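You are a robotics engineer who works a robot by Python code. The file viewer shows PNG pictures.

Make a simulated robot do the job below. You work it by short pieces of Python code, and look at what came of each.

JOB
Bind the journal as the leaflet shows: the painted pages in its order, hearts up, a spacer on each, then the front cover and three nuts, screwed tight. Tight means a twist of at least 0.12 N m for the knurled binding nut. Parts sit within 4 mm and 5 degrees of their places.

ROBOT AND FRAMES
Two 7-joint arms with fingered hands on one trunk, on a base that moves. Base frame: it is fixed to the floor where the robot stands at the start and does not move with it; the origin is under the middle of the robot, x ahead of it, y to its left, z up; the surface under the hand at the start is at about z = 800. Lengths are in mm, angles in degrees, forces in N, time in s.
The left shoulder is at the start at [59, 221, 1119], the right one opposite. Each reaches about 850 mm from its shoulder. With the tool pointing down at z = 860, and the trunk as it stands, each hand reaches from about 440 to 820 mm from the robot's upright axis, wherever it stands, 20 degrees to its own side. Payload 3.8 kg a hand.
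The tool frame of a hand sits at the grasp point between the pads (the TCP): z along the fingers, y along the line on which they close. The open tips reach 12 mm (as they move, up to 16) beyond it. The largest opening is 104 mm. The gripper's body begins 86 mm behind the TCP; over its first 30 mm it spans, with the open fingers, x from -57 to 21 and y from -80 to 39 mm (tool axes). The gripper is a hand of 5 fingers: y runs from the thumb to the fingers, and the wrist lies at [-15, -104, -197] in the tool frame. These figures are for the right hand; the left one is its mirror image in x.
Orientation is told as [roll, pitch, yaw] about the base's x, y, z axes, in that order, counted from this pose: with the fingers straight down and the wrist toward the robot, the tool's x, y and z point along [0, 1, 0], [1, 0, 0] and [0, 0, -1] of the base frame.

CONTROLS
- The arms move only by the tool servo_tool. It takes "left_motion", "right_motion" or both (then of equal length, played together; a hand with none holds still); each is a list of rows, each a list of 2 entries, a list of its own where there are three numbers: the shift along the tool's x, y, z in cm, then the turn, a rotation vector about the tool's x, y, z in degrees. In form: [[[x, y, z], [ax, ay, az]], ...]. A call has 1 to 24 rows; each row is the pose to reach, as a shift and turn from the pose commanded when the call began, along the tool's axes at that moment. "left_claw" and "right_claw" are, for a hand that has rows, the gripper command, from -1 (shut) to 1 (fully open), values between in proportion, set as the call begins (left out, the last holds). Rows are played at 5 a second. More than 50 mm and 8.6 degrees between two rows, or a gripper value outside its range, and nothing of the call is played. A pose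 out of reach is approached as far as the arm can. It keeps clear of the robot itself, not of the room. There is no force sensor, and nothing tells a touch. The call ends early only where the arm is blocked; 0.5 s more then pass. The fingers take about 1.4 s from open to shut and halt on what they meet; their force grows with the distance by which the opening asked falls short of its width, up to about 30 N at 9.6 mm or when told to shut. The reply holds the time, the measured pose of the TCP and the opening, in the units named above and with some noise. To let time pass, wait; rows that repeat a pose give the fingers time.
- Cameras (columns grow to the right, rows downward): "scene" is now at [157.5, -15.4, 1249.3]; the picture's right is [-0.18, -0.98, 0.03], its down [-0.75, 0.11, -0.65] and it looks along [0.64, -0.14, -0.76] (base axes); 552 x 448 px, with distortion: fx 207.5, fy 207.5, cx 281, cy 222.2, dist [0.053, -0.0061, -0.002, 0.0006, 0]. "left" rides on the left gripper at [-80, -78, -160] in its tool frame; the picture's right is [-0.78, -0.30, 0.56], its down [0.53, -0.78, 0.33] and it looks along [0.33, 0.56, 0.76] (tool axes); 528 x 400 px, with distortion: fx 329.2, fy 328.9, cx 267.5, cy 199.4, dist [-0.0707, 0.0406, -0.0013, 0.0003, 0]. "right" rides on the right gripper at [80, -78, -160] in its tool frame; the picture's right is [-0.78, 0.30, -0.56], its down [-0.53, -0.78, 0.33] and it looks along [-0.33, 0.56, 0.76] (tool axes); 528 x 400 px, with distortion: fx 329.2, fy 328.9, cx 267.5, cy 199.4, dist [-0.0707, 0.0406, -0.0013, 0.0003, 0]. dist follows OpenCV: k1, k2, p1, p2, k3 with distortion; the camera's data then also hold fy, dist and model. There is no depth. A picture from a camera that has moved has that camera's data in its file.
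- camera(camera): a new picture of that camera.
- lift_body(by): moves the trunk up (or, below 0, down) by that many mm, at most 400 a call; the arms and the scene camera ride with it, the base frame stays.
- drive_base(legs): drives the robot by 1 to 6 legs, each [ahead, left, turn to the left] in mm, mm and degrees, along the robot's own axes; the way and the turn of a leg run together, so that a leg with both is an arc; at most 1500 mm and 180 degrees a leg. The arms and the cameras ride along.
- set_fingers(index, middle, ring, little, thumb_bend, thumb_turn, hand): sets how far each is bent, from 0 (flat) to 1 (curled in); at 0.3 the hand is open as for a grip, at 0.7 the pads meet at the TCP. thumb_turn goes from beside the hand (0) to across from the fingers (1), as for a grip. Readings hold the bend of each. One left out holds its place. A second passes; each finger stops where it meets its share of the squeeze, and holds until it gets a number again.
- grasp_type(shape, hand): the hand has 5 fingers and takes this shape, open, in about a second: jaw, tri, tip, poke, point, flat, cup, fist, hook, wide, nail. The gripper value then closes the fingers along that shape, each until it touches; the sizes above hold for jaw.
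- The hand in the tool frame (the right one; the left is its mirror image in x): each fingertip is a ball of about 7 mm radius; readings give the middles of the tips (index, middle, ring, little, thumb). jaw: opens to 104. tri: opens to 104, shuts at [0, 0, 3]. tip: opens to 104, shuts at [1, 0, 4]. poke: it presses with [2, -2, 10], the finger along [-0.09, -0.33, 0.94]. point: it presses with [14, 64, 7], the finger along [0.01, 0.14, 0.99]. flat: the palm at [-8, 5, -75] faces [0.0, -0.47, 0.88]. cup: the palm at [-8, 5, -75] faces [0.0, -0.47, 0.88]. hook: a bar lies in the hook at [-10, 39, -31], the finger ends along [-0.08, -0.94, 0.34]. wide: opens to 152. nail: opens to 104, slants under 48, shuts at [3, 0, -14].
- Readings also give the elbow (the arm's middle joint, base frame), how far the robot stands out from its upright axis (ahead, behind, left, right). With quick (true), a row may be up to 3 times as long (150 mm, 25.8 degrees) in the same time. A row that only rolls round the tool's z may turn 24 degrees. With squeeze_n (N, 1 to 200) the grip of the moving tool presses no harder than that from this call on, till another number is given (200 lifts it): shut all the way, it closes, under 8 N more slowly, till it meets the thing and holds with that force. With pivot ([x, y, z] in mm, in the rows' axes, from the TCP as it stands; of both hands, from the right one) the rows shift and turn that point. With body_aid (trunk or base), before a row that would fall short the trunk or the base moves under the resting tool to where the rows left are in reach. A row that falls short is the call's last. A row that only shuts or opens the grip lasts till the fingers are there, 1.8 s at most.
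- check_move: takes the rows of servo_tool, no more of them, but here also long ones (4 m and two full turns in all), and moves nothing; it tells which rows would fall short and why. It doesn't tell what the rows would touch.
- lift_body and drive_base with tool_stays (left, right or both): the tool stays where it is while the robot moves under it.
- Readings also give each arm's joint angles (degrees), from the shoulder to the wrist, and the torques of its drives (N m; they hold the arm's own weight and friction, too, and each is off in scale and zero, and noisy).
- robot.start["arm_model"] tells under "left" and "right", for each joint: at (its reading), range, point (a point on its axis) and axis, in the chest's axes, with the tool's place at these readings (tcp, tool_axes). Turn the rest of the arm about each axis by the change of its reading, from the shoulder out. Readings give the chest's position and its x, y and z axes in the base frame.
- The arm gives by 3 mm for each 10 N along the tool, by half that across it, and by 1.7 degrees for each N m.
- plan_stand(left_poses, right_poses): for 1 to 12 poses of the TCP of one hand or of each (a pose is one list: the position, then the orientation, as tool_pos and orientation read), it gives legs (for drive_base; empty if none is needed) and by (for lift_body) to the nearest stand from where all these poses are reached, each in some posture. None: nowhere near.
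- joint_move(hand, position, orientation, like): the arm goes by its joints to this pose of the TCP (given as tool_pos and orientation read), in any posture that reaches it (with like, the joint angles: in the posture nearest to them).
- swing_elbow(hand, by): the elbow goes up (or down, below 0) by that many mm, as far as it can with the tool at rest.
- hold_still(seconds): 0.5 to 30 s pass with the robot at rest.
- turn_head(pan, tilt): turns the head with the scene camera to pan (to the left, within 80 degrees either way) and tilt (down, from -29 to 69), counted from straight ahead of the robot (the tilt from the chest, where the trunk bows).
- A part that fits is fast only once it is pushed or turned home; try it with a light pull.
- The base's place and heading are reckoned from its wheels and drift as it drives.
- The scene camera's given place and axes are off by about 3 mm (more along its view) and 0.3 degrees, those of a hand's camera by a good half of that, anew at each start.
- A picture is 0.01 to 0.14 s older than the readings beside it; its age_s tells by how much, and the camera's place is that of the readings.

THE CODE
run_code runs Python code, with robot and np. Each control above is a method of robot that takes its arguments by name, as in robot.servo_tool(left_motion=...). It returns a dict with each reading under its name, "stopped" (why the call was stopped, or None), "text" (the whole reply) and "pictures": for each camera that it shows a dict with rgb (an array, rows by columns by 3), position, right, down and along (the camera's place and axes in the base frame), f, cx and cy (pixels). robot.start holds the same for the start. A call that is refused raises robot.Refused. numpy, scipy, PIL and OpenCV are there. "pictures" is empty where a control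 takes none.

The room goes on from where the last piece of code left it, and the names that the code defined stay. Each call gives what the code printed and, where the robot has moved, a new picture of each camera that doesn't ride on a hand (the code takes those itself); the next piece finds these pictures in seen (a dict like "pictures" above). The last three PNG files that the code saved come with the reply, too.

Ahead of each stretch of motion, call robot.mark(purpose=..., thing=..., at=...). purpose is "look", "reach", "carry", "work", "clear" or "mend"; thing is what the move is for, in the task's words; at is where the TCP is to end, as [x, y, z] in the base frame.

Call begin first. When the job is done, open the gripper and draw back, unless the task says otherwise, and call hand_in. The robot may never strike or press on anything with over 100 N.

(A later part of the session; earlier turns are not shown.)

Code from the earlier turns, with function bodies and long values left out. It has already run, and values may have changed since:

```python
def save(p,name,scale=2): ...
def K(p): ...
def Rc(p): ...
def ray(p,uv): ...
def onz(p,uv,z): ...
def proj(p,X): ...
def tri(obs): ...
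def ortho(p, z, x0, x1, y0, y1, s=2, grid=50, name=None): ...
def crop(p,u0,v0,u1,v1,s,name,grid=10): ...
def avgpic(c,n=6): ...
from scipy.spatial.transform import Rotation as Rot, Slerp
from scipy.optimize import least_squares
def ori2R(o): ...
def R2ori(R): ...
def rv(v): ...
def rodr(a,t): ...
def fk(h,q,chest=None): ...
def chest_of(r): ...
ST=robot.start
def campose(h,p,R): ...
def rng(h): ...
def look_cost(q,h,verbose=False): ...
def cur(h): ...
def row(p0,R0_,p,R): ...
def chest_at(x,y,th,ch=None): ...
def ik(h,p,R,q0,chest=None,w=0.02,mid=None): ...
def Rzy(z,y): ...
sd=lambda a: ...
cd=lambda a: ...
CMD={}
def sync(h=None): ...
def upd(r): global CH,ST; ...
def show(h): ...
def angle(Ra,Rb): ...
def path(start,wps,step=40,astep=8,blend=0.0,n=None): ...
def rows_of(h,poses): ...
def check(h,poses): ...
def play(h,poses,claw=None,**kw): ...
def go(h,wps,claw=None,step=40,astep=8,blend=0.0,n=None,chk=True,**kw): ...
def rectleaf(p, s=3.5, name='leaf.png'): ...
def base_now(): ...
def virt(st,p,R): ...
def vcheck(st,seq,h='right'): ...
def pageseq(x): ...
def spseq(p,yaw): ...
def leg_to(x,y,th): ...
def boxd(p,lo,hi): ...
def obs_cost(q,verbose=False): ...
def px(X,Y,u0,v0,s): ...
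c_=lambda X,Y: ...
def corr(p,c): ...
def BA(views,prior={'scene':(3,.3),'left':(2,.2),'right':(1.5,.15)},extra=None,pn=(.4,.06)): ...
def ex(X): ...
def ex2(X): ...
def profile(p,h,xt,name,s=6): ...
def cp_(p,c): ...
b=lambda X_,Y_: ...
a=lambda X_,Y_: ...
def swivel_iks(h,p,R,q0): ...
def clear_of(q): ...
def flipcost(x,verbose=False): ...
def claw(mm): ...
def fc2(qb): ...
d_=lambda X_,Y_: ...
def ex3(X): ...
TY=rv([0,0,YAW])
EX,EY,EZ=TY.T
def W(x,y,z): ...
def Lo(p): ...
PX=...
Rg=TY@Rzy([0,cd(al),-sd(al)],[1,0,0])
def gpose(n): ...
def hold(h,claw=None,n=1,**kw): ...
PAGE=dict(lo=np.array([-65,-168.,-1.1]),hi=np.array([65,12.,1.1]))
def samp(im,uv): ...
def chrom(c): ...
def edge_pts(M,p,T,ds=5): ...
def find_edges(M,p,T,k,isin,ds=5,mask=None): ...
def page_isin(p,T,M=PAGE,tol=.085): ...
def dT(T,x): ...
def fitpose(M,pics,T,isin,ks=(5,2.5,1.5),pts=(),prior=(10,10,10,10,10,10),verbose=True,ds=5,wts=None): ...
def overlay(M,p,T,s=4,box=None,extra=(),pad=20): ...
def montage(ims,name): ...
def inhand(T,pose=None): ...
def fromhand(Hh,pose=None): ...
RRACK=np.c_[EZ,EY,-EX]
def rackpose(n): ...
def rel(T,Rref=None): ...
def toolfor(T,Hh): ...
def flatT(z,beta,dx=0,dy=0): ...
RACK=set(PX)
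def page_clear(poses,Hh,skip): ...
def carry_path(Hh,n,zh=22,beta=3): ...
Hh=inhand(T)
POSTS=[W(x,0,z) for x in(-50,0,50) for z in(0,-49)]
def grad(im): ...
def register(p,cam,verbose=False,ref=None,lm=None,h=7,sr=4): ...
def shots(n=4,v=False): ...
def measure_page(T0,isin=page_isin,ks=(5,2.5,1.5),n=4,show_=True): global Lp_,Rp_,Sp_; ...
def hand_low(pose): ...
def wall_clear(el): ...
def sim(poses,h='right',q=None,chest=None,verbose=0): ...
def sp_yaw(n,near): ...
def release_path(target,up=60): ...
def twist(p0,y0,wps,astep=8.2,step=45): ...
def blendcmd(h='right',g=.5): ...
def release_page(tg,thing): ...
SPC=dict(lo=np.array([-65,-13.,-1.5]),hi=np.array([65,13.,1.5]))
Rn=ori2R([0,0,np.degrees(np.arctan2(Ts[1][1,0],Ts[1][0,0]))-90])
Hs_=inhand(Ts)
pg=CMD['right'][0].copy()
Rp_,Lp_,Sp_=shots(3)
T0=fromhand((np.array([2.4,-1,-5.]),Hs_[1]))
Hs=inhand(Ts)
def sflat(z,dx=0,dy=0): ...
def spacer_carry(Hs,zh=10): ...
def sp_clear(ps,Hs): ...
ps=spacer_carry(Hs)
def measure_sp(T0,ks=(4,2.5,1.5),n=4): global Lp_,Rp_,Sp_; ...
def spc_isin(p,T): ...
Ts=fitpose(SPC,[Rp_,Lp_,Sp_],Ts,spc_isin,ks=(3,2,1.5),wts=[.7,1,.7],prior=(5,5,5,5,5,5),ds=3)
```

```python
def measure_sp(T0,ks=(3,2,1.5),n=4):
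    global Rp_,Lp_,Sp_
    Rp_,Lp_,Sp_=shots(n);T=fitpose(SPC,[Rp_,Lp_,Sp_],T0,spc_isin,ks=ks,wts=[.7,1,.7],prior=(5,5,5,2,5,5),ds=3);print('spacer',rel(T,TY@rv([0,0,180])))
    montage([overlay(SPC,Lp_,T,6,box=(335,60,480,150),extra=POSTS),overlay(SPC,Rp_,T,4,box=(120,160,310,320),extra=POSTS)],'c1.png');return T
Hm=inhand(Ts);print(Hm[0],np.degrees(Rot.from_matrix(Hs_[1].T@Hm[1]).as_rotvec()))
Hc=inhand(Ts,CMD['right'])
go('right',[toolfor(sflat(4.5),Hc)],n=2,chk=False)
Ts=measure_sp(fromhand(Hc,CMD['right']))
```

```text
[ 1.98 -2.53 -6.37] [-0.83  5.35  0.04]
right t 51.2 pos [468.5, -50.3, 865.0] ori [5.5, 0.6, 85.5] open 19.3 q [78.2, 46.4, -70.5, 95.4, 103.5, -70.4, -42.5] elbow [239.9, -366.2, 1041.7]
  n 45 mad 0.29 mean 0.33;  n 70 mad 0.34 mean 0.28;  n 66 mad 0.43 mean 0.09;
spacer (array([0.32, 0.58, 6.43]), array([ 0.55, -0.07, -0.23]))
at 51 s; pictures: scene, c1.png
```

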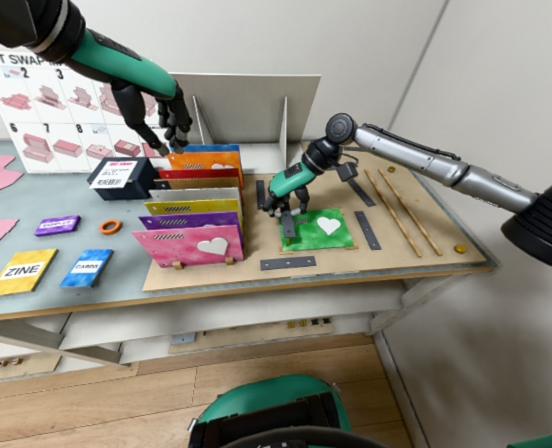

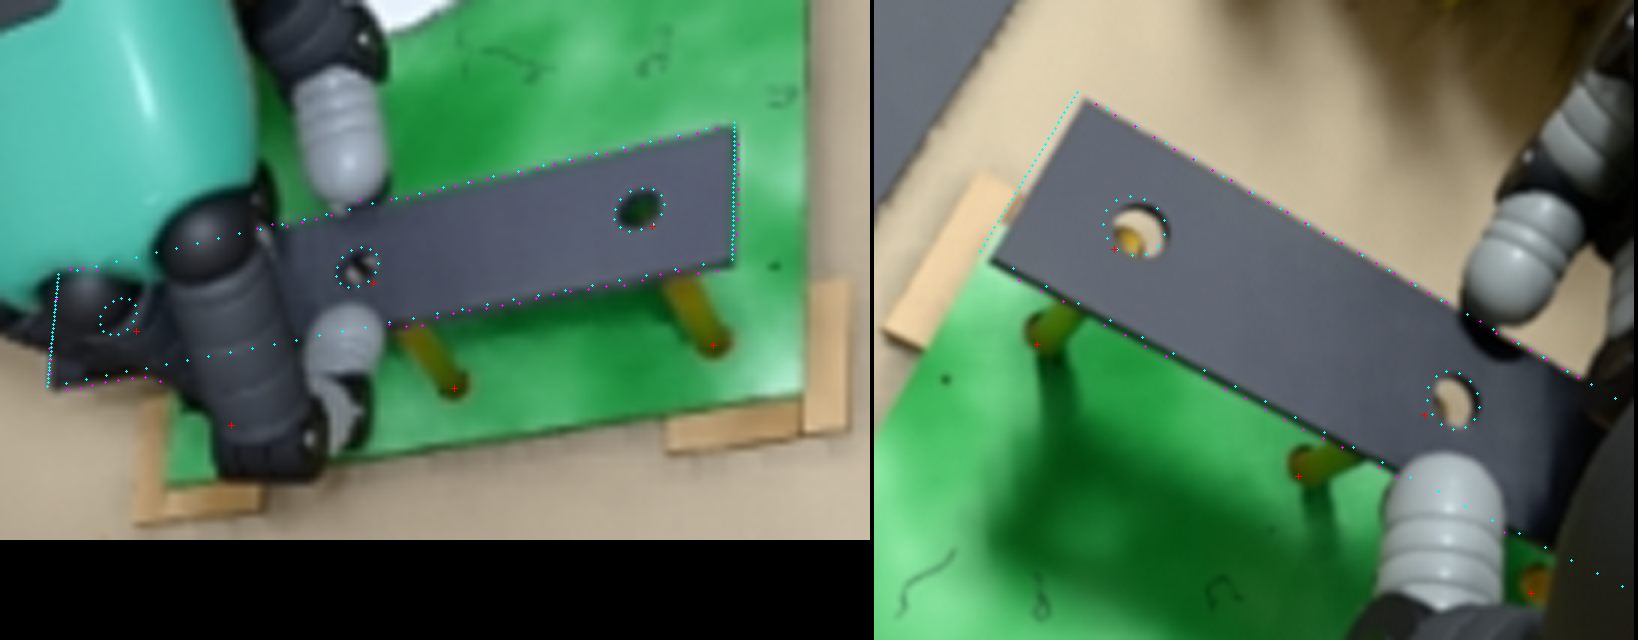

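```python
def fit3(M,pics,T,isin,ks=(3,2,1.5),pts=(),prior=(10,10,10,10,10,10),ds=4,wts=(1,1,.8),verbose=True,np_=(.8,.15)):
    T0=T;x0=np.zeros(12);base=pics[0]
    for k in ks:
        pp=[corr(base,x0[6:])]+list(pics[1:])
        E=[find_edges(M,p,T,k,isin(p,T),ds) for p in pp] if k else [None]*len(pp)
        def f(x,full=False):
            t,R=dT(T0,x[:6]);r=[];pp=[corr(base,x[6:])]+list(pics[1:])
            for i,(p,e) in enumerate(zip(pp,E)):
                if e is None: continue
                rr=((proj(p,t+e[0]@R.T).reshape(-1,2)-e[1])*e[2]).sum(1);r.append(rr/.3*wts[i]*.5)
                if full: print('  n',len(rr),'mad',np.median(np.abs(rr)).round(2),end=';')
            for i,P_,uv in pts: r.append((proj(pp[i],t+R@np.array(P_,float))-uv)/(.25 if k else .5))
            r.append(x[:6]/np.array(prior));r.append(x[6:]/np.repeat(np_,3));return np.concatenate(r)
        s=least_squares(f,x0,loss='cauchy' if k else 'linear',f_scale=max(.7,k*.45) if k else 1);x0=s.x;T=dT(T0,x0[:6])
    if verbose: f(x0,True);print(' cam',x0[6:].round(1))
    q=corr(base,x0[6:]);base.update({k_:q[k_] for k_ in('position','right','down','along')})
    for p,e in zip(pics,E): p['_e']=e
    return T
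def show_sp(T): montage([overlay(SPC,Lp_,T,6,box=(335,60,480,150),extra=POSTS),overlay(SPC,Rp_,T,4,box=(120,160,310,320),extra=POSTS)],'c1.png')
def measure_sp(T0,ks=(4,2.5,1.5),n=4):
    global Rp_,Lp_,Sp_
    Rp_,Lp_,Sp_=shots(n);T=fit3(SPC,[Rp_,Lp_,Sp_],T0,spc_isin,ks=ks,prior=(5,5,5,2,5,5),ds=3);print('spacer',rel(T,TY@rv([0,0,180])));show_sp(T);return T
def show_pg(T): montage([overlay(PAGE,Lp_,T,6,box=(335,30,480,150),extra=POSTS),overlay(PAGE,Rp_,T,5,box=(70,200,210,340),extra=POSTS)],'c1.png')
def measure_page(T0,isin=None,ks=(5,2.5,1.5),n=4):
    global Rp_,Lp_,Sp_
    Rp_,Lp_,Sp_=shots(n);T=fit3(PAGE,[Rp_,Lp_,Sp_],T0,isin or page_isin,ks=ks);print('page',rel(T));show_pg(T);return T
Ts=measure_sp(Ts)
```

```text
n 56 mad 0.05;  n 68 mad 0.17;  n 66 mad 0.13; cam [ 0.2  0.5 -6.4 -0.   0.  -0. ]
spacer (array([ 0.59, -0.37,  5.11]), array([-4.23, -0.24, -0.02]))
at 51 s; pictures: c1.png
```

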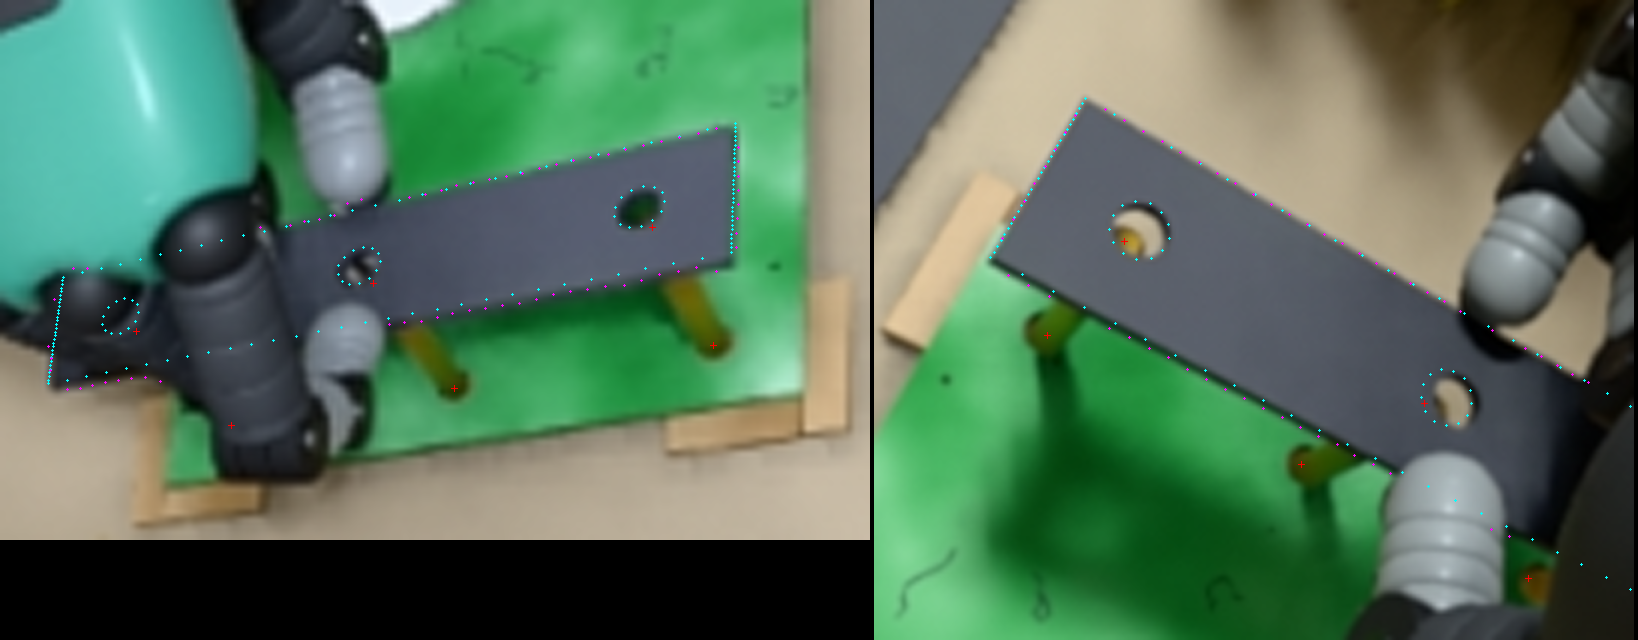

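```python
def rob(r,c): return np.sign(r)*c*np.sqrt(np.log1p((r/c)**2))
def fit3(M,pics,T,isin,ks=(3,2,1.5),pts=(),prior=(10,10,10,10,10,10),ds=4,wts=(1,1,.8),verbose=True,np_=(.7,.12)):
    T0=T;x0=np.zeros(12);base=pics[0]
    if '_raw' not in base: base['_raw']={k_:base[k_] for k_ in('position','right','down','along')}
    base.update(base['_raw'])
    for k in ks:
        pp=[corr(base,x0[6:])]+list(pics[1:])
        E=[find_edges(M,p,T,k,isin(p,T),ds) for p in pp] if k else [None]*len(pp)
        def f(x,full=False):
            t,R=dT(T0,x[:6]);r=[];pp=[corr(base,x[6:])]+list(pics[1:])
            for i,(p,e) in enumerate(zip(pp,E)):
                if e is None: continue
                rr=((proj(p,t+e[0]@R.T).reshape(-1,2)-e[1])*e[2]).sum(1);r.append(rob(rr,max(.45,k*.3))/.6*wts[i])
                if full: print('  n',len(rr),'mad',np.median(np.abs(rr)).round(2),end=';')
            for i,P_,uv in pts: r.append((proj(pp[i],t+R@np.array(P_,float))-uv)/(.3 if k else .5))
            r.append(x[:6]/np.array(prior));r.append(x[6:]/np.repeat(np_,3));return np.concatenate(r)
        s=least_squares(f,x0);x0=s.x;T=dT(T0,x0[:6])
    if verbose: f(x0,True);print(' cam',x0[6:].round(1))
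    q=corr(base,x0[6:]);base.update({k_:q[k_] for k_ in('position','right','down','along')})
    for p,e in zip(pics,E): p['_e']=e
    return T
Rp_,Lp_,Sp_=shots(6)
for w,th in [(26,3),(26,2.5),(26.3,3),(26.5,2.5)]:
    M=dict(lo=np.array([-65,-w/2,-th/2]),hi=np.array([65,w/2,th/2]))
    T_=fit3(M,[Rp_,Lp_,Sp_],sflat(5.5),spc_isin,ks=(4,2.5,1.5),prior=(5,5,5,3,5,5),ds=3);print(w,th,rel(T_,TY@rv([0,0,180])))
Ts=measure_sp(sflat(5.5))
```

```text
n 54 mad 0.07;  n 69 mad 0.26;  n 66 mad 0.2; cam [-1.   0.8 -1.1 -0.1 -0.1 -0. ]
26 3 (array([ 0.82, -0.37,  4.78]), array([ 0.45,  0.13, -0.19]))
  n 54 mad 0.05;  n 68 mad 0.25;  n 66 mad 0.19; cam [-1.1  0.6 -0.8 -0.  -0.1 -0. ]
26 2.5 (array([ 0.7 , -0.26,  5.07]), array([-0.25,  0.  , -0.14]))
  n 55 mad 0.1;  n 67 mad 0.29;  n 65 mad 0.22; cam [-1.   1.  -1.2 -0.1 -0.1 -0. ]
26.3 3 (array([ 0.92, -0.43,  4.46]), array([ 1.71,  0.32, -0.29]))
  n 55 mad 0.09;  n 68 mad 0.29;  n 65 mad 0.25; cam [-1.   0.9 -1.2 -0.1 -0.1 -0. ]
26.5 2.5 (array([ 0.86, -0.4 ,  4.58]), array([ 1.57,  0.29, -0.29]))
  n 55 mad 0.06;  n 68 mad 0.26;  n 66 mad 0.19; cam [-1.   0.8 -1.  -0.1 -0.1 -0. ]
spacer (array([ 0.81, -0.37,  4.77]), array([ 0.52,  0.14, -0.21]))
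at 51 s; pictures: c1.png
```

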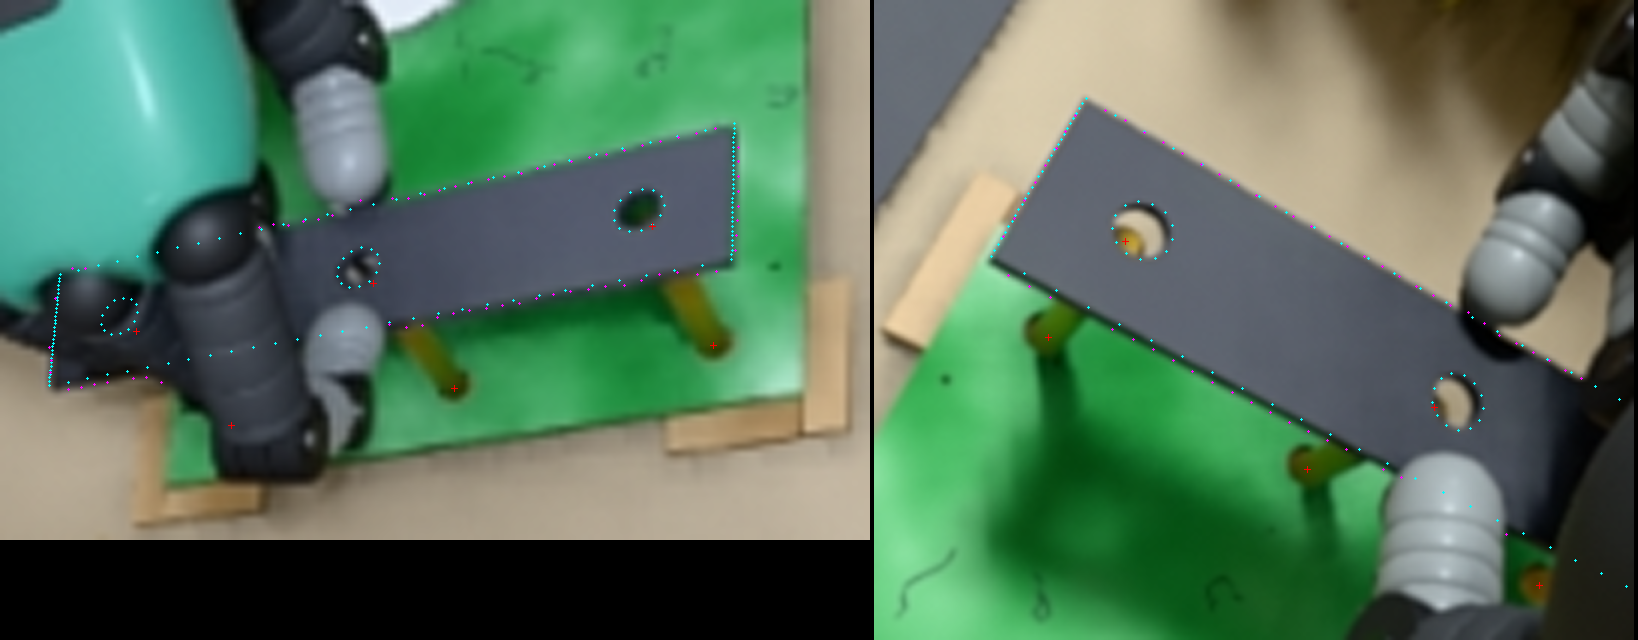

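```python
SPC=dict(lo=np.array([-65,-13.,-1.3]),hi=np.array([65,13.,1.3]))
Hc=inhand(Ts,CMD['right'])
play('right',[toolfor(sflat(z,dx=.15),Hc) for z in (3,.5,-2,-5,-9)]);show('right')
Ts=measure_sp(fromhand(Hc,CMD['right']))
```

```text
right t 52.4 pos [468.2, -49.2, 849.0] ori [5.4, 0.3, 85.6] open 19.5 q [76.5, 46.2, -70.8, 94.8, 102.9, -68.9, -43.9] elbow [239.7, -366.7, 1036.3]
  n 58 mad 0.13;  n 68 mad 0.33;  n 53 mad 0.22; cam [-1.2  0.5 -1.1 -0.  -0.1 -0. ]
spacer (array([  0.3 ,   0.57, -10.56]), array([-1.21, -0.08,  0.2 ]))
at 52 s; pictures: scene, c1.png
```

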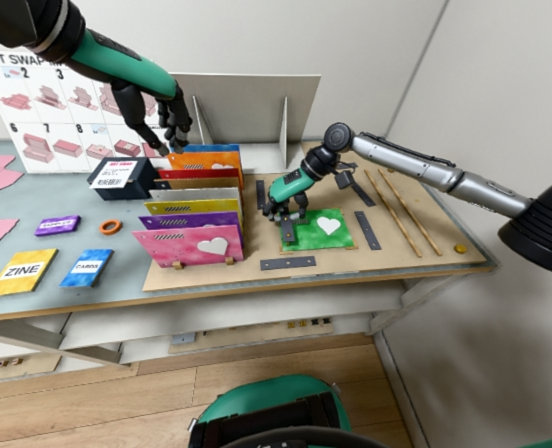

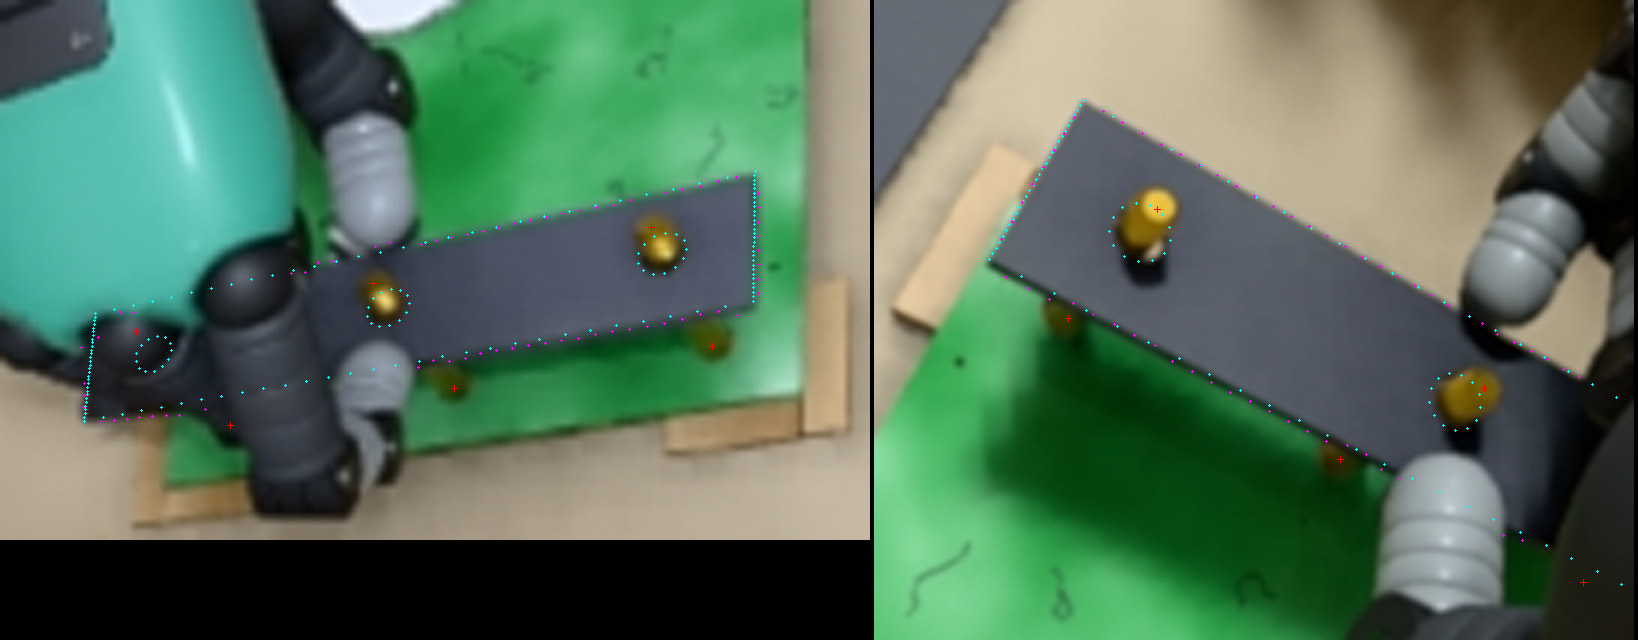

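```python
Hc=inhand(Ts,CMD['right']);Hc=inhand((Ts[0],TY@rv([0,0,180])),CMD['right'])
play('right',[toolfor(sflat(z),Hc) for z in (-19,-28,-36,-41,-43.5)]);show('right');print(ST['right_fingertips'],ST['right_joint torques'],Lo(CMD['right'][0]),Lo(cur('right')[0]))
Ts=measure_sp(fromhand(Hc,CMD['right']));crop(Rp_,150,130,370,350,5,'c2.png')
```

```text
right t 53.8 pos [468.7, -49.7, 822.2] ori [4.5, 0.4, 85.7] open 18.8 q [74.3, 45.8, -72.7, 93.5, 101.5, -65.6, -46.6] elbow [238.7, -364.5, 1029.4]
[[3.2, 16.1, -13.8], [-8.7, -2.3, -57.3], [-25.1, -5.0, -63.5], [-36.3, -4.9, -69.8], [1.6, -21.1, -14.0]] [7.91, 3.98, 6.02, 0.39, -0.11, 0.19, 0.46] [  0.76   2.51 -48.87] [  1.62   3.26 -43.31]
  n 47 mad 0.08;  n 58 mad 0.38;  n 42 mad 0.15; cam [-0.2  0.1 -0.5  0.  -0.   0. ]
spacer (array([  0.14,   0.98, -38.07]), array([ 1.7 ,  6.04, -0.39]))
at 54 s; pictures: scene, c1.png, c2.png
```

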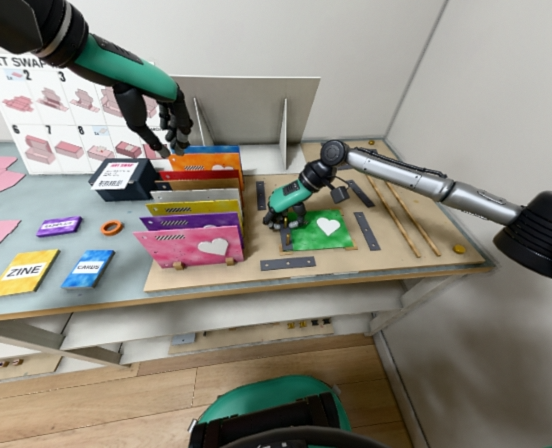

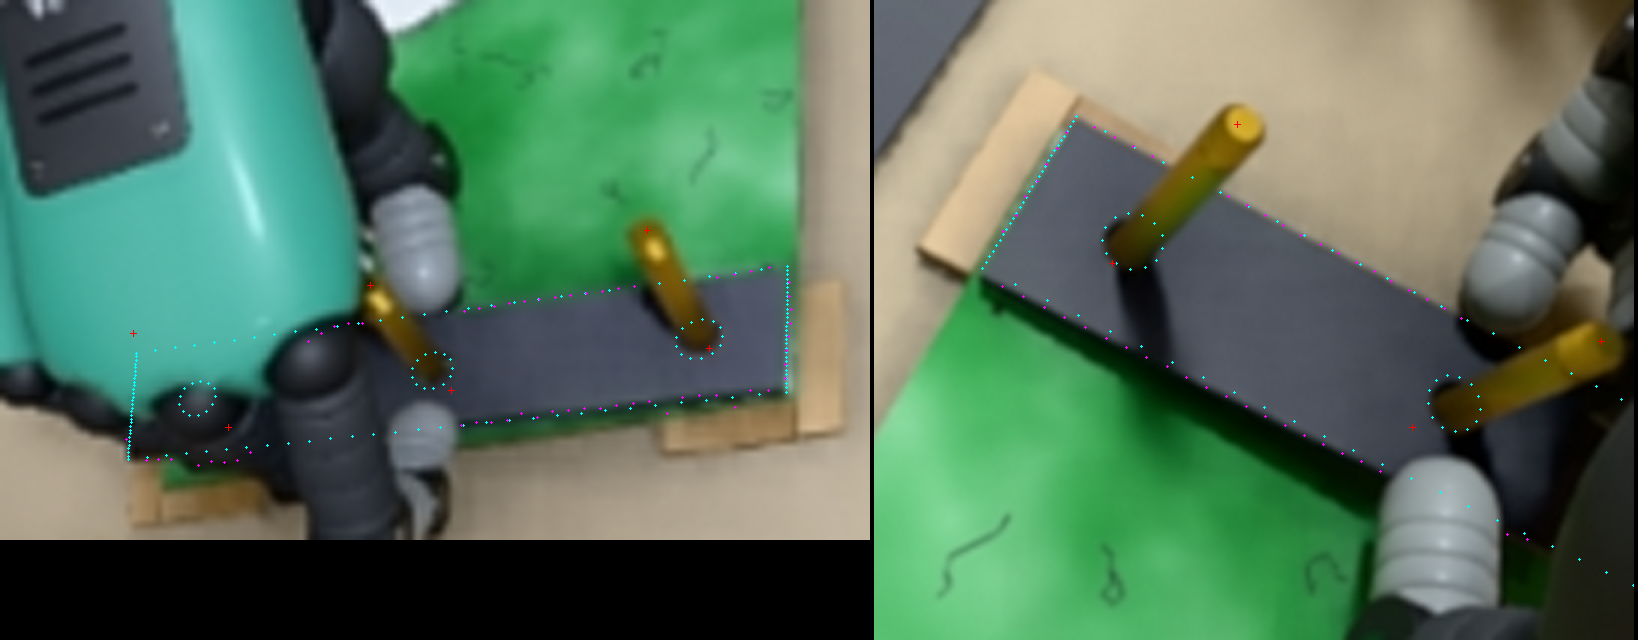

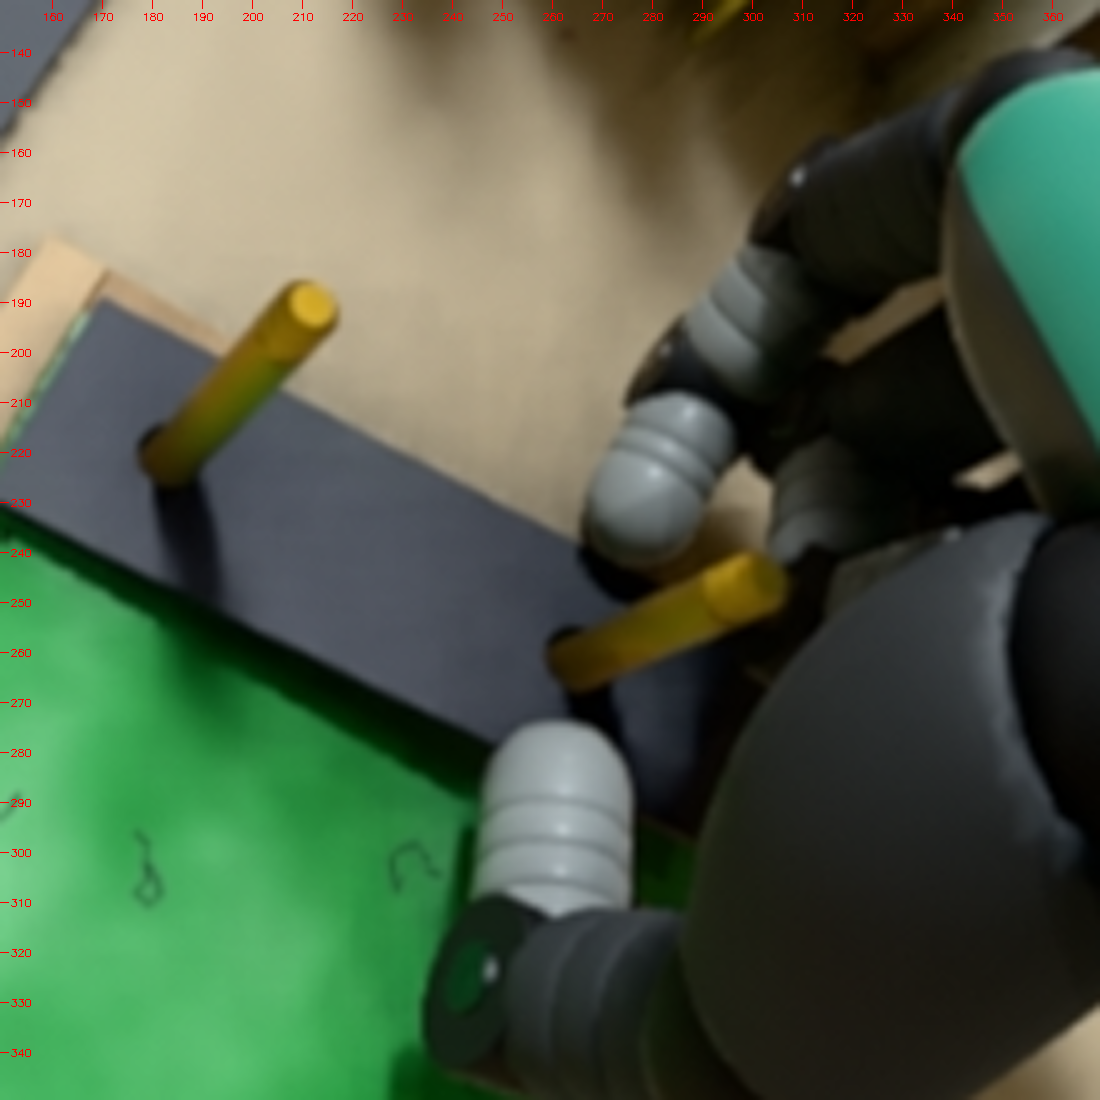

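```python
p0,R_=CMD['right'];p1=p0+EZ*6
robot.mark(purpose='clear',thing='the spacer',at=(p1+EZ*70).tolist())
play('right',[(p1,R_)]*3+[(p1+EZ*k,R_) for k in(10,30,52,70)],claw=claw(36),squeeze_n=200);show('right');blendcmd()
Rp_,Lp_,Sp_=shots(4)
Ts=fit3(SPC,[Rp_,Lp_,Sp_],sflat(-46),spc_isin,ks=(4,2.5,1.5),prior=(5,5,5,1,5,5),ds=3);print(rel(Ts,TY@rv([0,0,180])))
montage([overlay(SPC,Lp_,Ts,6,box=(335,60,480,150),extra=POSTS)],'c1.png');save(Rp_,'right.png')
```

```text
right t 55.7 pos [466.1, -49.6, 894.6] ori [5.4, 0.3, 85.5] open 36.9 q [80.7, 46.9, -70.0, 96.2, 105.4, -72.0, -41.1] elbow [242.7, -367.5, 1055.3]
  n 66 mad 0.17;  n 75 mad 0.22;  n 49 mad 0.05; cam [-0.2  0.4 -1.  -0.1 -0.  -0. ]
(array([  0.95,  -0.09, -48.88]), array([ 2.47, -0.33, -0.18]))
at 56 s; pictures: scene, c1.png, right.png
```

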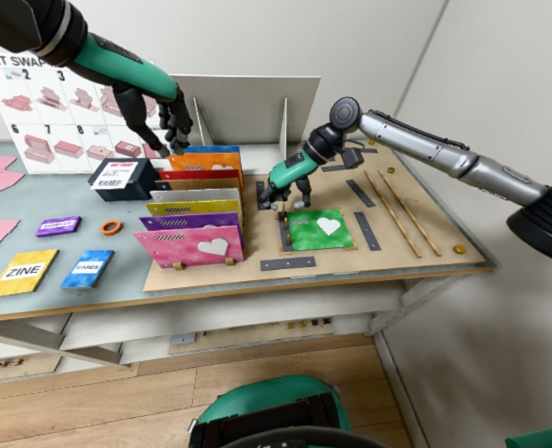

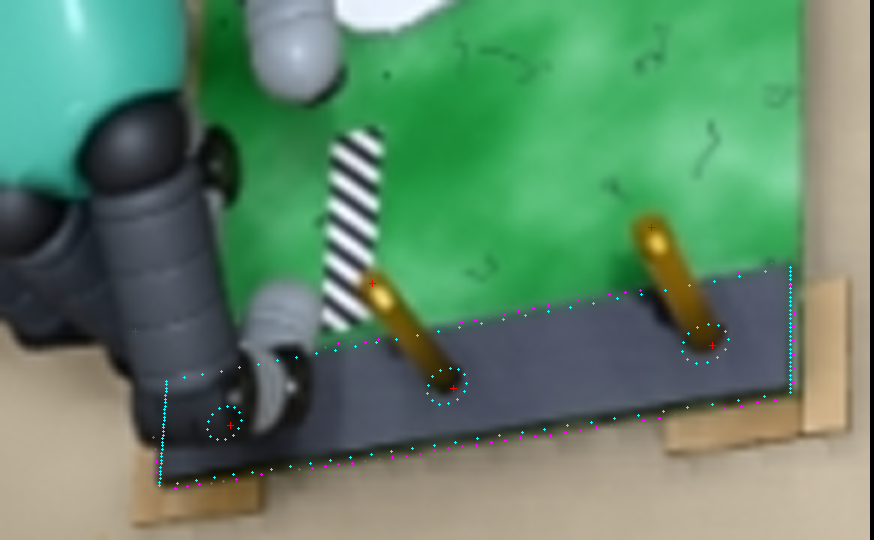

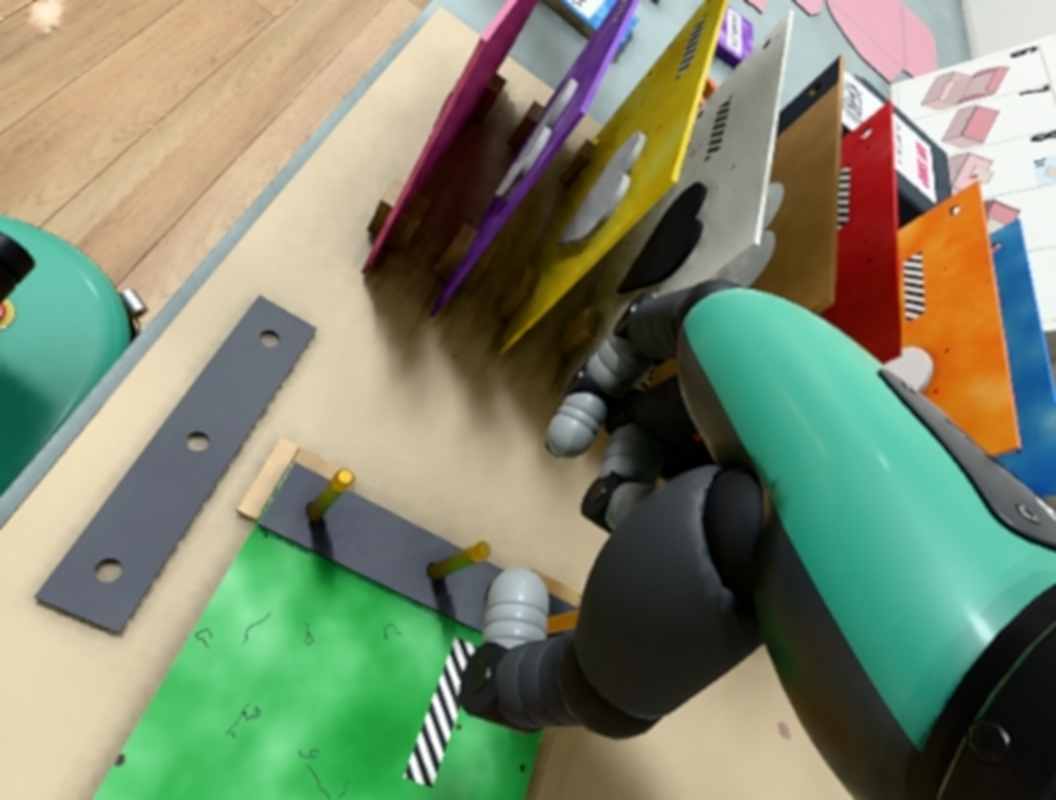

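```python
REFC={'green':(60,170,80),'purple':(110,40,160),'blue':(30,100,190),'pink':(235,110,160),'red':(190,25,35),'orange':(220,120,25),'yellow':(215,190,20)}
def col_isin(name):
    if name=='white':
        def g(p,T):
            def f(pr): c=chrom(pr);return (np.linalg.norm(c-c.mean(-1,keepdims=True),axis=1)<.028)&(pr.sum(1)>330)
            return f
        return g
    ref=chrom(np.array(REFC[name],float));dv=ref-ref.mean();L=np.linalg.norm(dv);dv/=L
    def g(p,T):
        def f(pr):
            c=chrom(pr);c=c-c.mean(-1,keepdims=True);a_=c@dv;return (a_>(.55 if name in('orange','yellow') else .35)*L)&(np.linalg.norm(c-a_[:,None]*dv,axis=1)<(.25 if name in('orange','yellow','red') else .4)*a_)
        return f
    return g
def fit_rack(n,pics):
    T=fit3(PAGE,pics,rackpose(n),col_isin(n),ks=(5,2.5,1.5),prior=(.3,.7,3,.2,1.5,.1))
    c=Lo(T[0]+T[1]@np.array([45,-153,0.]));print(n,'grip point',c,rel(T,RRACK)[1]);return c
for n in ['purple','pink','yellow','red','orange']: fit_rack(n,[Rp_,Lp_,Sp_])
def approach_path(n):
    g=gpose(n);pre=g-45*Rg[:,2];p0,R_=CMD['right'];sl=Slerp([0,1],Rot.from_matrix([R_,Rg]));l=Lo(pre);l0=Lo(p0)
    m=W(l0[0]*.35+l[0]*.65,35,max(l0[2],l[2])+3)
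    return path(CMD['right'],[(m,sl(.7).as_matrix()),(pre,Rg)],step=45,astep=8.1,blend=1.5)
def preview_page(n):
    save_=CMD['right'];ps=approach_path(n);g=gpose(n);ps+=[(g,Rg),(g+EZ*30,Rg)];CMD['right']=ps[-1]
    p2=carry_path(HG,n);CMD['right']=save_;print(len(ps),len(p2),page_clear(p2,HG,n),check('right',ps+p2));sim(ps);sim(ps+p2);return ps+p2
HG=inhand(flatT(0,0),toolfor(flatT(0,0),Hh))
RACK.discard('green')
ps=preview_page('purple');sim(ps[::2],verbose=1);
```

```text
n 75 mad 0.17;  n 135 mad 0.11;  n 64 mad 0.2; cam [-0.2 -0.  -0.1  0.1 -0.1  0. ]
purple grip point [-44.55 123.11  57.51] [-0.01  0.04  0.03]
  n 65 mad 0.32;  n 110 mad 0.11;  n 122 mad 0.11; cam [-0.8  0.  -0.2 -0.1  0.  -0. ]
pink grip point [-80.45 122.75  57.17] [ 0.04  0.14 -0.01]
  n 72 mad 0.17;  n 81 mad 0.22;  n 59 mad 0.38; cam [-0.1 -1.2 -0.4  0.1  0.  -0.1]
yellow grip point [ -9.45 122.7   55.74] [ 0.06 -0.79 -0.17]
  n 55 mad 0.26;  n 46 mad 0.21;  n 56 mad 0.34; cam [-0.7 -0.4  0.1  0.1 -0.   0. ]
red grip point [ 99.71 122.77  56.75] [ 0.15 -0.87  0.04]
  n 55 mad 0.19;  n 32 mad 0.88;  n 128 mad 0.18; cam [-0.   0.2  0.4 -0.1  0.   0.1]
orange grip point [174.73 123.84  57.22] [ 0.28 -6.    0.03]
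15 17 [13.4 25.  57.9] every row is in reach
sim: wall 29 err 0.0 min|j6| 17.0 margin [91. 72. 73.  9. 50. 46. 59.] end [ 50.  55. -58. 134.  27. -36. 112.] [ 164. -397.  984.]
sim: wall -5 err 0.0 min|j6| 10.0 margin [91. 50. 73.  6. 39. 12. 59.] end [  76.   49.  -64.   56.  118. -103.   80.] [ 231. -375. 1042.]
[-3.  6. 34.] [ 79.  49. -69.  97. 108. -69. -36.] [ 235. -375. 1053.] 99
[-10.  13.  45.] [ 76.  53. -67. 101. 111. -61. -25.] [ 215. -391. 1048.] 81
[-16.  21.  57.] [ 72.  58. -65. 106. 114. -51. -14.] [ 192. -408. 1047.] 63
[-23.  28.  68.] [ 69.  64. -66. 113. 113. -40.   0.] [ 169. -423. 1051.] 46
[-30.  38.  77.] [ 69.  69. -69. 121. 106. -27.  21.] [ 149. -434. 1059.] 33
[-37.  57.  79.] [ 68.  70. -74. 128.  69. -17.  68.] [ 142. -438. 1060.] 29
[-45.  79.  77.] [ 47.  65. -57. 135.  29. -27. 112.] [ 133. -425. 1011.] 41
[-45. 120.  88.] [ 50.  55. -58. 134.  27. -36. 112.] [ 163. -397.  983.] 71
[-45.  40. 118.] [ 53.  76. -56. 138.  45. -23. 106.] [ 108. -449. 1060.] 16
[-45. -42. 125.] [ 57.  94. -59. 136. 103. -10.  54.] [  44. -464. 1126.] -4
[-34. -81. 123.] [ 61.  96. -60. 129. 124. -22.  42.] [  37. -464. 1132.] -5
[-18. -96. 120.] [ 61.  90. -55. 121. 120. -40.  56.] [  62. -463. 1115.] -2
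[  -2. -112.  116.] [ 64.  81. -53. 110. 119. -58.  66.] [  95. -457. 1094.] 7
[  13. -127.  108.] [ 69.  73. -54.  98. 118. -74.  73.] [ 133. -444. 1076.] 23
[  26. -138.   79.] [ 71.  64. -57.  84. 118. -86.  77.] [ 170. -424. 1060.] 45
[  39. -148.   46.] [ 74.  54. -61.  67. 118. -97.  80.] [ 209. -396. 1046.] 77
sim: wall -5 err 0.0 min|j6| 10.0 margin [91. 51. 73.  6. 40. 18. 60.] end [ 74.  54. -61.  67. 118. -97.  80.] [ 209. -396. 1046.]
at 56 s; pictures: scene
```

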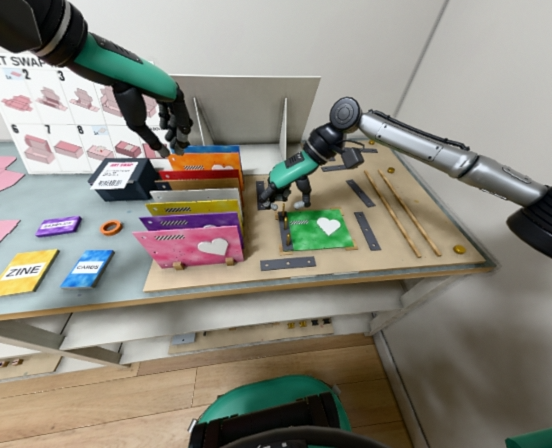

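```python
def q_swung(dz,q=None,pose=None):
    q=np.array(ST['right_joint angles'] if q is None else q,float);p,R,pts,_=fk('right',q);ez=pts[3][2]+dz;lo,hi=rng('right').T
    def f(x):
        pp,RR,pt,ax=fk('right',x);return np.r_[pp-p,np.degrees(Rot.from_matrix(R.T@RR).as_rotvec())*3,(pt[3][2]-ez)*.3]
    return least_squares(f,q,bounds=(lo-.01,hi+.01)).x
for dz in(-60,-100,-130):
    q=q_swung(dz);print(dz,q.round());sim(ps,q=q)
sim(ps[::2],q=q_swung(-100),verbose=1);
```

```text
-60 [ 64.  40. -48.  96.  92. -84. -39.]
sim: wall -2 err 5.3 min|j6| 25.0 margin [  0.  11. 102.   6.   0.  27.  85.] end [-66. 136.  42.  57. 164. -88.  62.] [ 253. -364. 1151.]
-100 [ 56.  31. -34.  96.  82. -94. -40.]
sim: wall 72 err 0.0 min|j6| 54.0 margin [ 70.  42. 112.   6.  65.   2.  88.] end [  64.   41.  -35.   56.   99. -113.   83.] [ 232. -354. 1001.]
-130 [  50.   22.  -23.   96.   72. -103.  -42.]
sim: wall 119 err 0.0 min|j6| 66.0 margin [ 70.  20. 114.   6.  67.   1.  88.] end [  63.   40.  -33.   56.   97. -114.   83.] [ 232. -351.  997.]
[-3.  6. 34.] [ 53.  32. -31.  97.  84. -92. -34.] [ 227. -314.  949.] 159
[-10.  13.  45.] [ 48.  33. -26. 101.  86. -86. -21.] [ 207. -322.  935.] 150
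[-16.  21.  57.] [ 41.  34. -21. 106.  86. -79.  -8.] [ 182. -329.  920.] 141
[-23.  28.  68.] [ 33.  35. -16. 113.  84. -72.   6.] [ 154. -335.  906.] 133
[-30.  38.  77.] [ 25.  35. -12. 121.  78. -64.  22.] [ 123. -335.  891.] 131
[-37.  57.  79.] [ 17.  32. -12. 128.  65. -57.  41.] [  92. -322.  873.] 141
[-45.  79.  77.] [ 10.  25. -14. 135.  45. -55.  61.] [  60. -287.  850.] 174
[-45. 120.  88.] [ 15.  19. -21. 134.  36. -59.  65.] [  83. -258.  842.] 204
[-45.  40. 118.] [ 11.  29.  -5. 138.  55. -61.  62.] [  69. -311.  863.] 151
[-45. -42. 125.] [  4.  35.  12. 136.  74. -62.  51.] [  36. -344.  881.] 115
[-34. -81. 123.] [  8.  40.  16. 129.  81. -70.  56.] [  51. -364.  898.] 96
[-18. -96. 120.] [ 17.  46.  10. 121.  86. -78.  66.] [  86. -386.  925.] 77
[  -2. -112.  116.] [ 29.  50.   1. 110.  91. -87.  74.] [ 120. -396.  950.] 70
[  13. -127.  108.] [ 41.  50.  -8.  98.  94. -96.  80.] [ 154. -393.  968.] 75
[  26. -138.   79.] [  49.   47.  -17.   84.   95. -104.   83.] [ 183. -380.  975.] 91
[  39. -148.   46.] [  58.   43.  -27.   67.   96. -111.   84.] [ 213. -364.  988.] 109
sim: wall 70 err 0.0 min|j6| 55.0 margin [ 70.  42. 116.   6.  68.   4.  88.] end [  58.   43.  -27.   67.   96. -111.   84.] [ 213. -364.  988.]
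at 56 s; pictures: none, as the robot has not moved
```

```python
PX['purple']=-44.6;PX['pink']=-80.5
robot.mark(purpose='reach',thing='the purple page',at=gpose('purple').tolist())
upd(robot.swing_elbow(hand='right',by=-80));show('right');blendcmd()
upd(robot.grasp_type(shape='tri',hand='right'))
ps=approach_path('purple');print(check('right',ps));sim(ps)
play('right',ps,claw=claw(14));show('right');blendcmd()
Rp_,Lp_,Sp_=shots(3);c=fit_rack('purple',[Rp_,Lp_,Sp_]);save(Rp_,'right.png')
```

```text
right t 56.9 pos [466.9, -51.3, 893.3] ori [5.5, 0.1, 85.5] open 36.9 q [59.7, 35.9, -40.3, 96.2, 87.6, -89.1, -39.2] elbow [236.6, -328.9, 973.7]
every row is in reach
sim: wall 84 err 0.0 min|j6| 44.0 margin [ 81.  60. 109.  10.  72.  29. 100.] end [ 15.  38. -21. 134.  45. -46.  72.] [  80. -344.  885.]
right t 60.9 pos [429.7, 30.0, 943.4] ori [64.9, -0.1, -4.2] open 12.4 q [14.8, 37.2, -20.4, 134.3, 45.3, -47.1, 71.1] elbow [78.9, -339.2, 881.4]
  n 82 mad 0.22;  n 135 mad 0.16;  n 65 mad 0.24; cam [-0.8 -1.5 -1.  -0.1 -0.3  0.1]
purple grip point [-44.55 123.15  57.3 ] [-0.07  0.04  0.02]
at 61 s; pictures: scene, right.png
```

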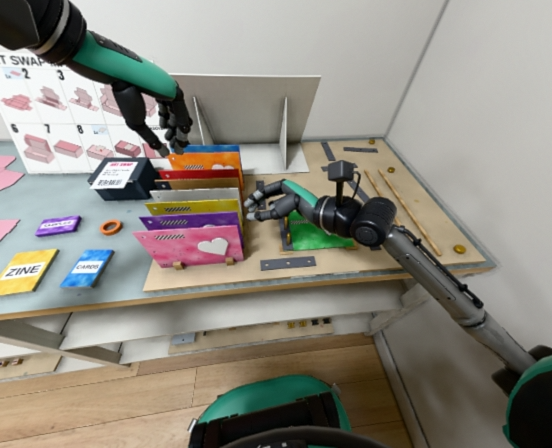

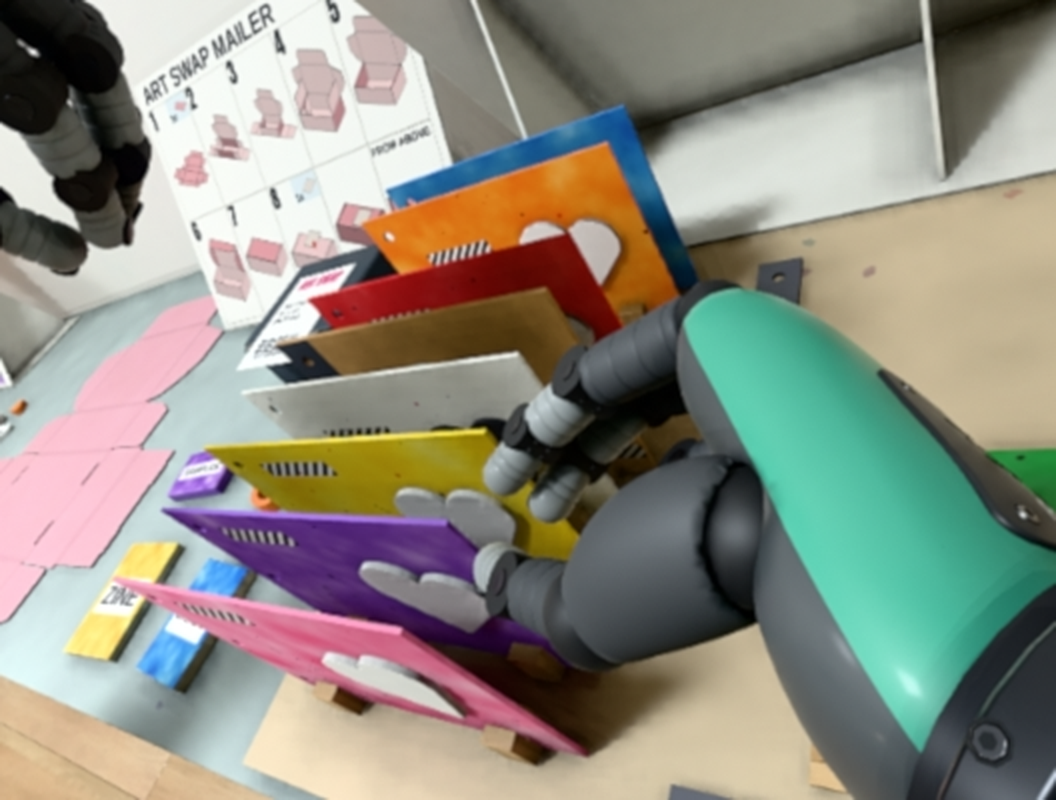

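```python
def grab_page(n):
    global Hh,Rp_,Lp_,Sp_
    g=gpose(n)-EX*.8
    ps=path(CMD['right'],[(g,Rg)],step=15);play('right',ps);print(Lo(cur('right')[0]))
    play('right',[(g,Rg)],claw=-1,squeeze_n=200);print(ST['right_fingertips'])
    robot.mark(purpose='carry',thing='the %s page'%n if n!='cover' else 'the front cover',at=W(46,-155,0).tolist())
    play('right',[(g+EZ*k,Rg) for k in(14,30)]);show('right')
    Rp_,Lp_,Sp_=shots(3)
    T=fit3(PAGE,[Rp_,Lp_,Sp_],fromhand(HG),col_isin(n),ks=(9,5,2.5,1.5),prior=(6,4,10,4,3,3));Hh=inhand(T)
    print('in hand vs HG',Hh[0]-HG[0],np.degrees(Rot.from_matrix(HG[1].T@Hh[1]).as_rotvec()),rel(T,RRACK))
    montage([overlay(PAGE,Rp_,T,4,box=(60,200,370,360))],'c2.png');return T
T=grab_page('purple')
ps=carry_path(Hh,'purple',zh=12);print(page_clear(ps,Hh,'purple'),check('right',ps));sim(ps);
```

```text
[-44.   118.38  57.49]
[[8.8, 4.3, 3.8], [-7.4, 4.5, 3.3], [-25.2, -7.2, -58.1], [-35.9, -8.0, -63.3], [-0.4, -5.4, 2.2]]
right t 63.9 pos [431.3, 70.3, 952.1] ori [64.8, -0.1, -4.1] open 0.0 q [19.5, 29.1, -26.2, 133.3, 36.6, -52.7, 74.4] elbow [102.6, -301.7, 862.5]
  n 120 mad 0.08;  n 127 mad 0.08;  n 88 mad 0.33; cam [ 0.1  0.  -0.6 -0.2 -0.1  0.1]
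in hand vs HG [-2.33  8.97  2.77] [-3.27  1.69  1.49] (array([-45.31, 273.29,  35.08]), array([ 0.52, -0.15,  2.35]))
[11.9 30.3 53.4] every row is in reach
sim: wall 29 err 0.0 min|j6| 47.0 margin [ 64.  59. 110.   6.  59.   6.  91.] end [  62.   44.  -37.   57.  103. -109.   80.] [ 222. -361.  997.]
at 64 s; pictures: scene, c2.png
```

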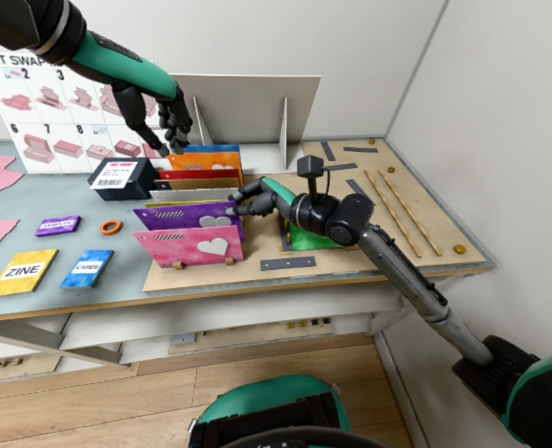

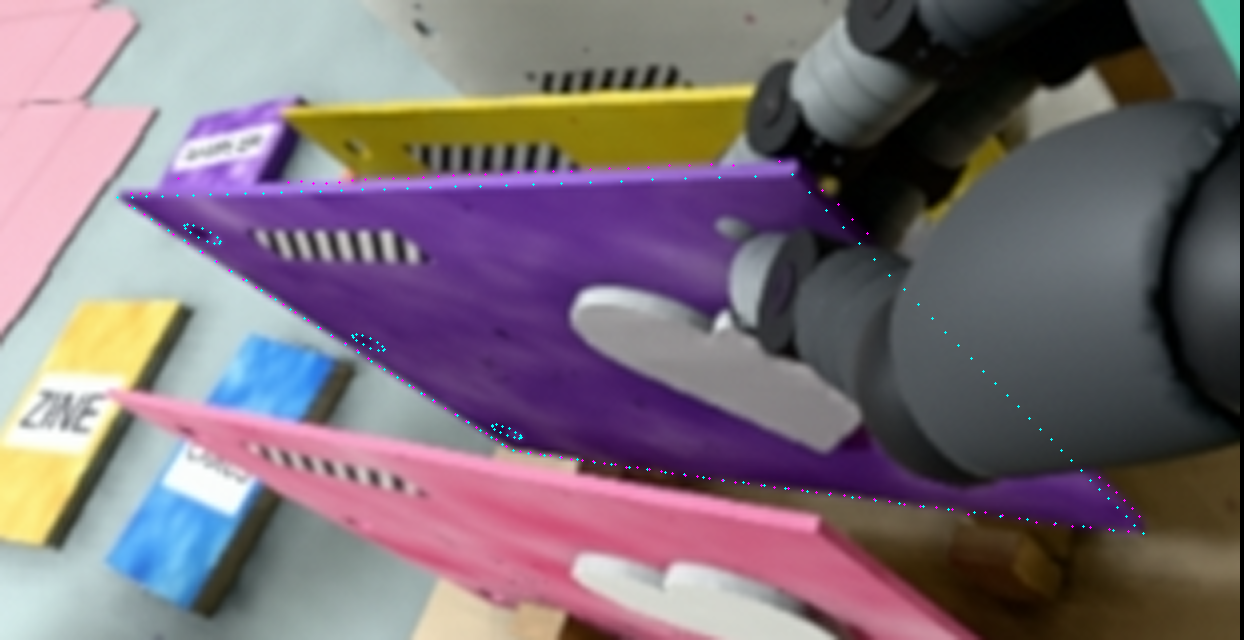

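```python
play('right',ps);show('right');blendcmd()
T=measure_page(fromhand(Hh),col_isin('purple'),ks=(7,3.5,2,1.5))
```

```text
right t 67.7 pos [501.3, -210.3, 885.9] ori [-23.8, 86.7, -95.2] open 0.0 q [60.4, 41.7, -32.6, 56.4, 99.8, -110.3, 80.8] elbow [224.9, -355.9, 992.5]
  n 120 mad 0.18;  n 102 mad 0.11;  n 143 mad 0.14; cam [-0.6 -1.1  0.5  0.1 -0.   0.1]
page (array([ 2.71,  1.3 , 20.38]), array([-0.07,  1.24, -0.16]))
at 68 s; pictures: scene, c1.png
```

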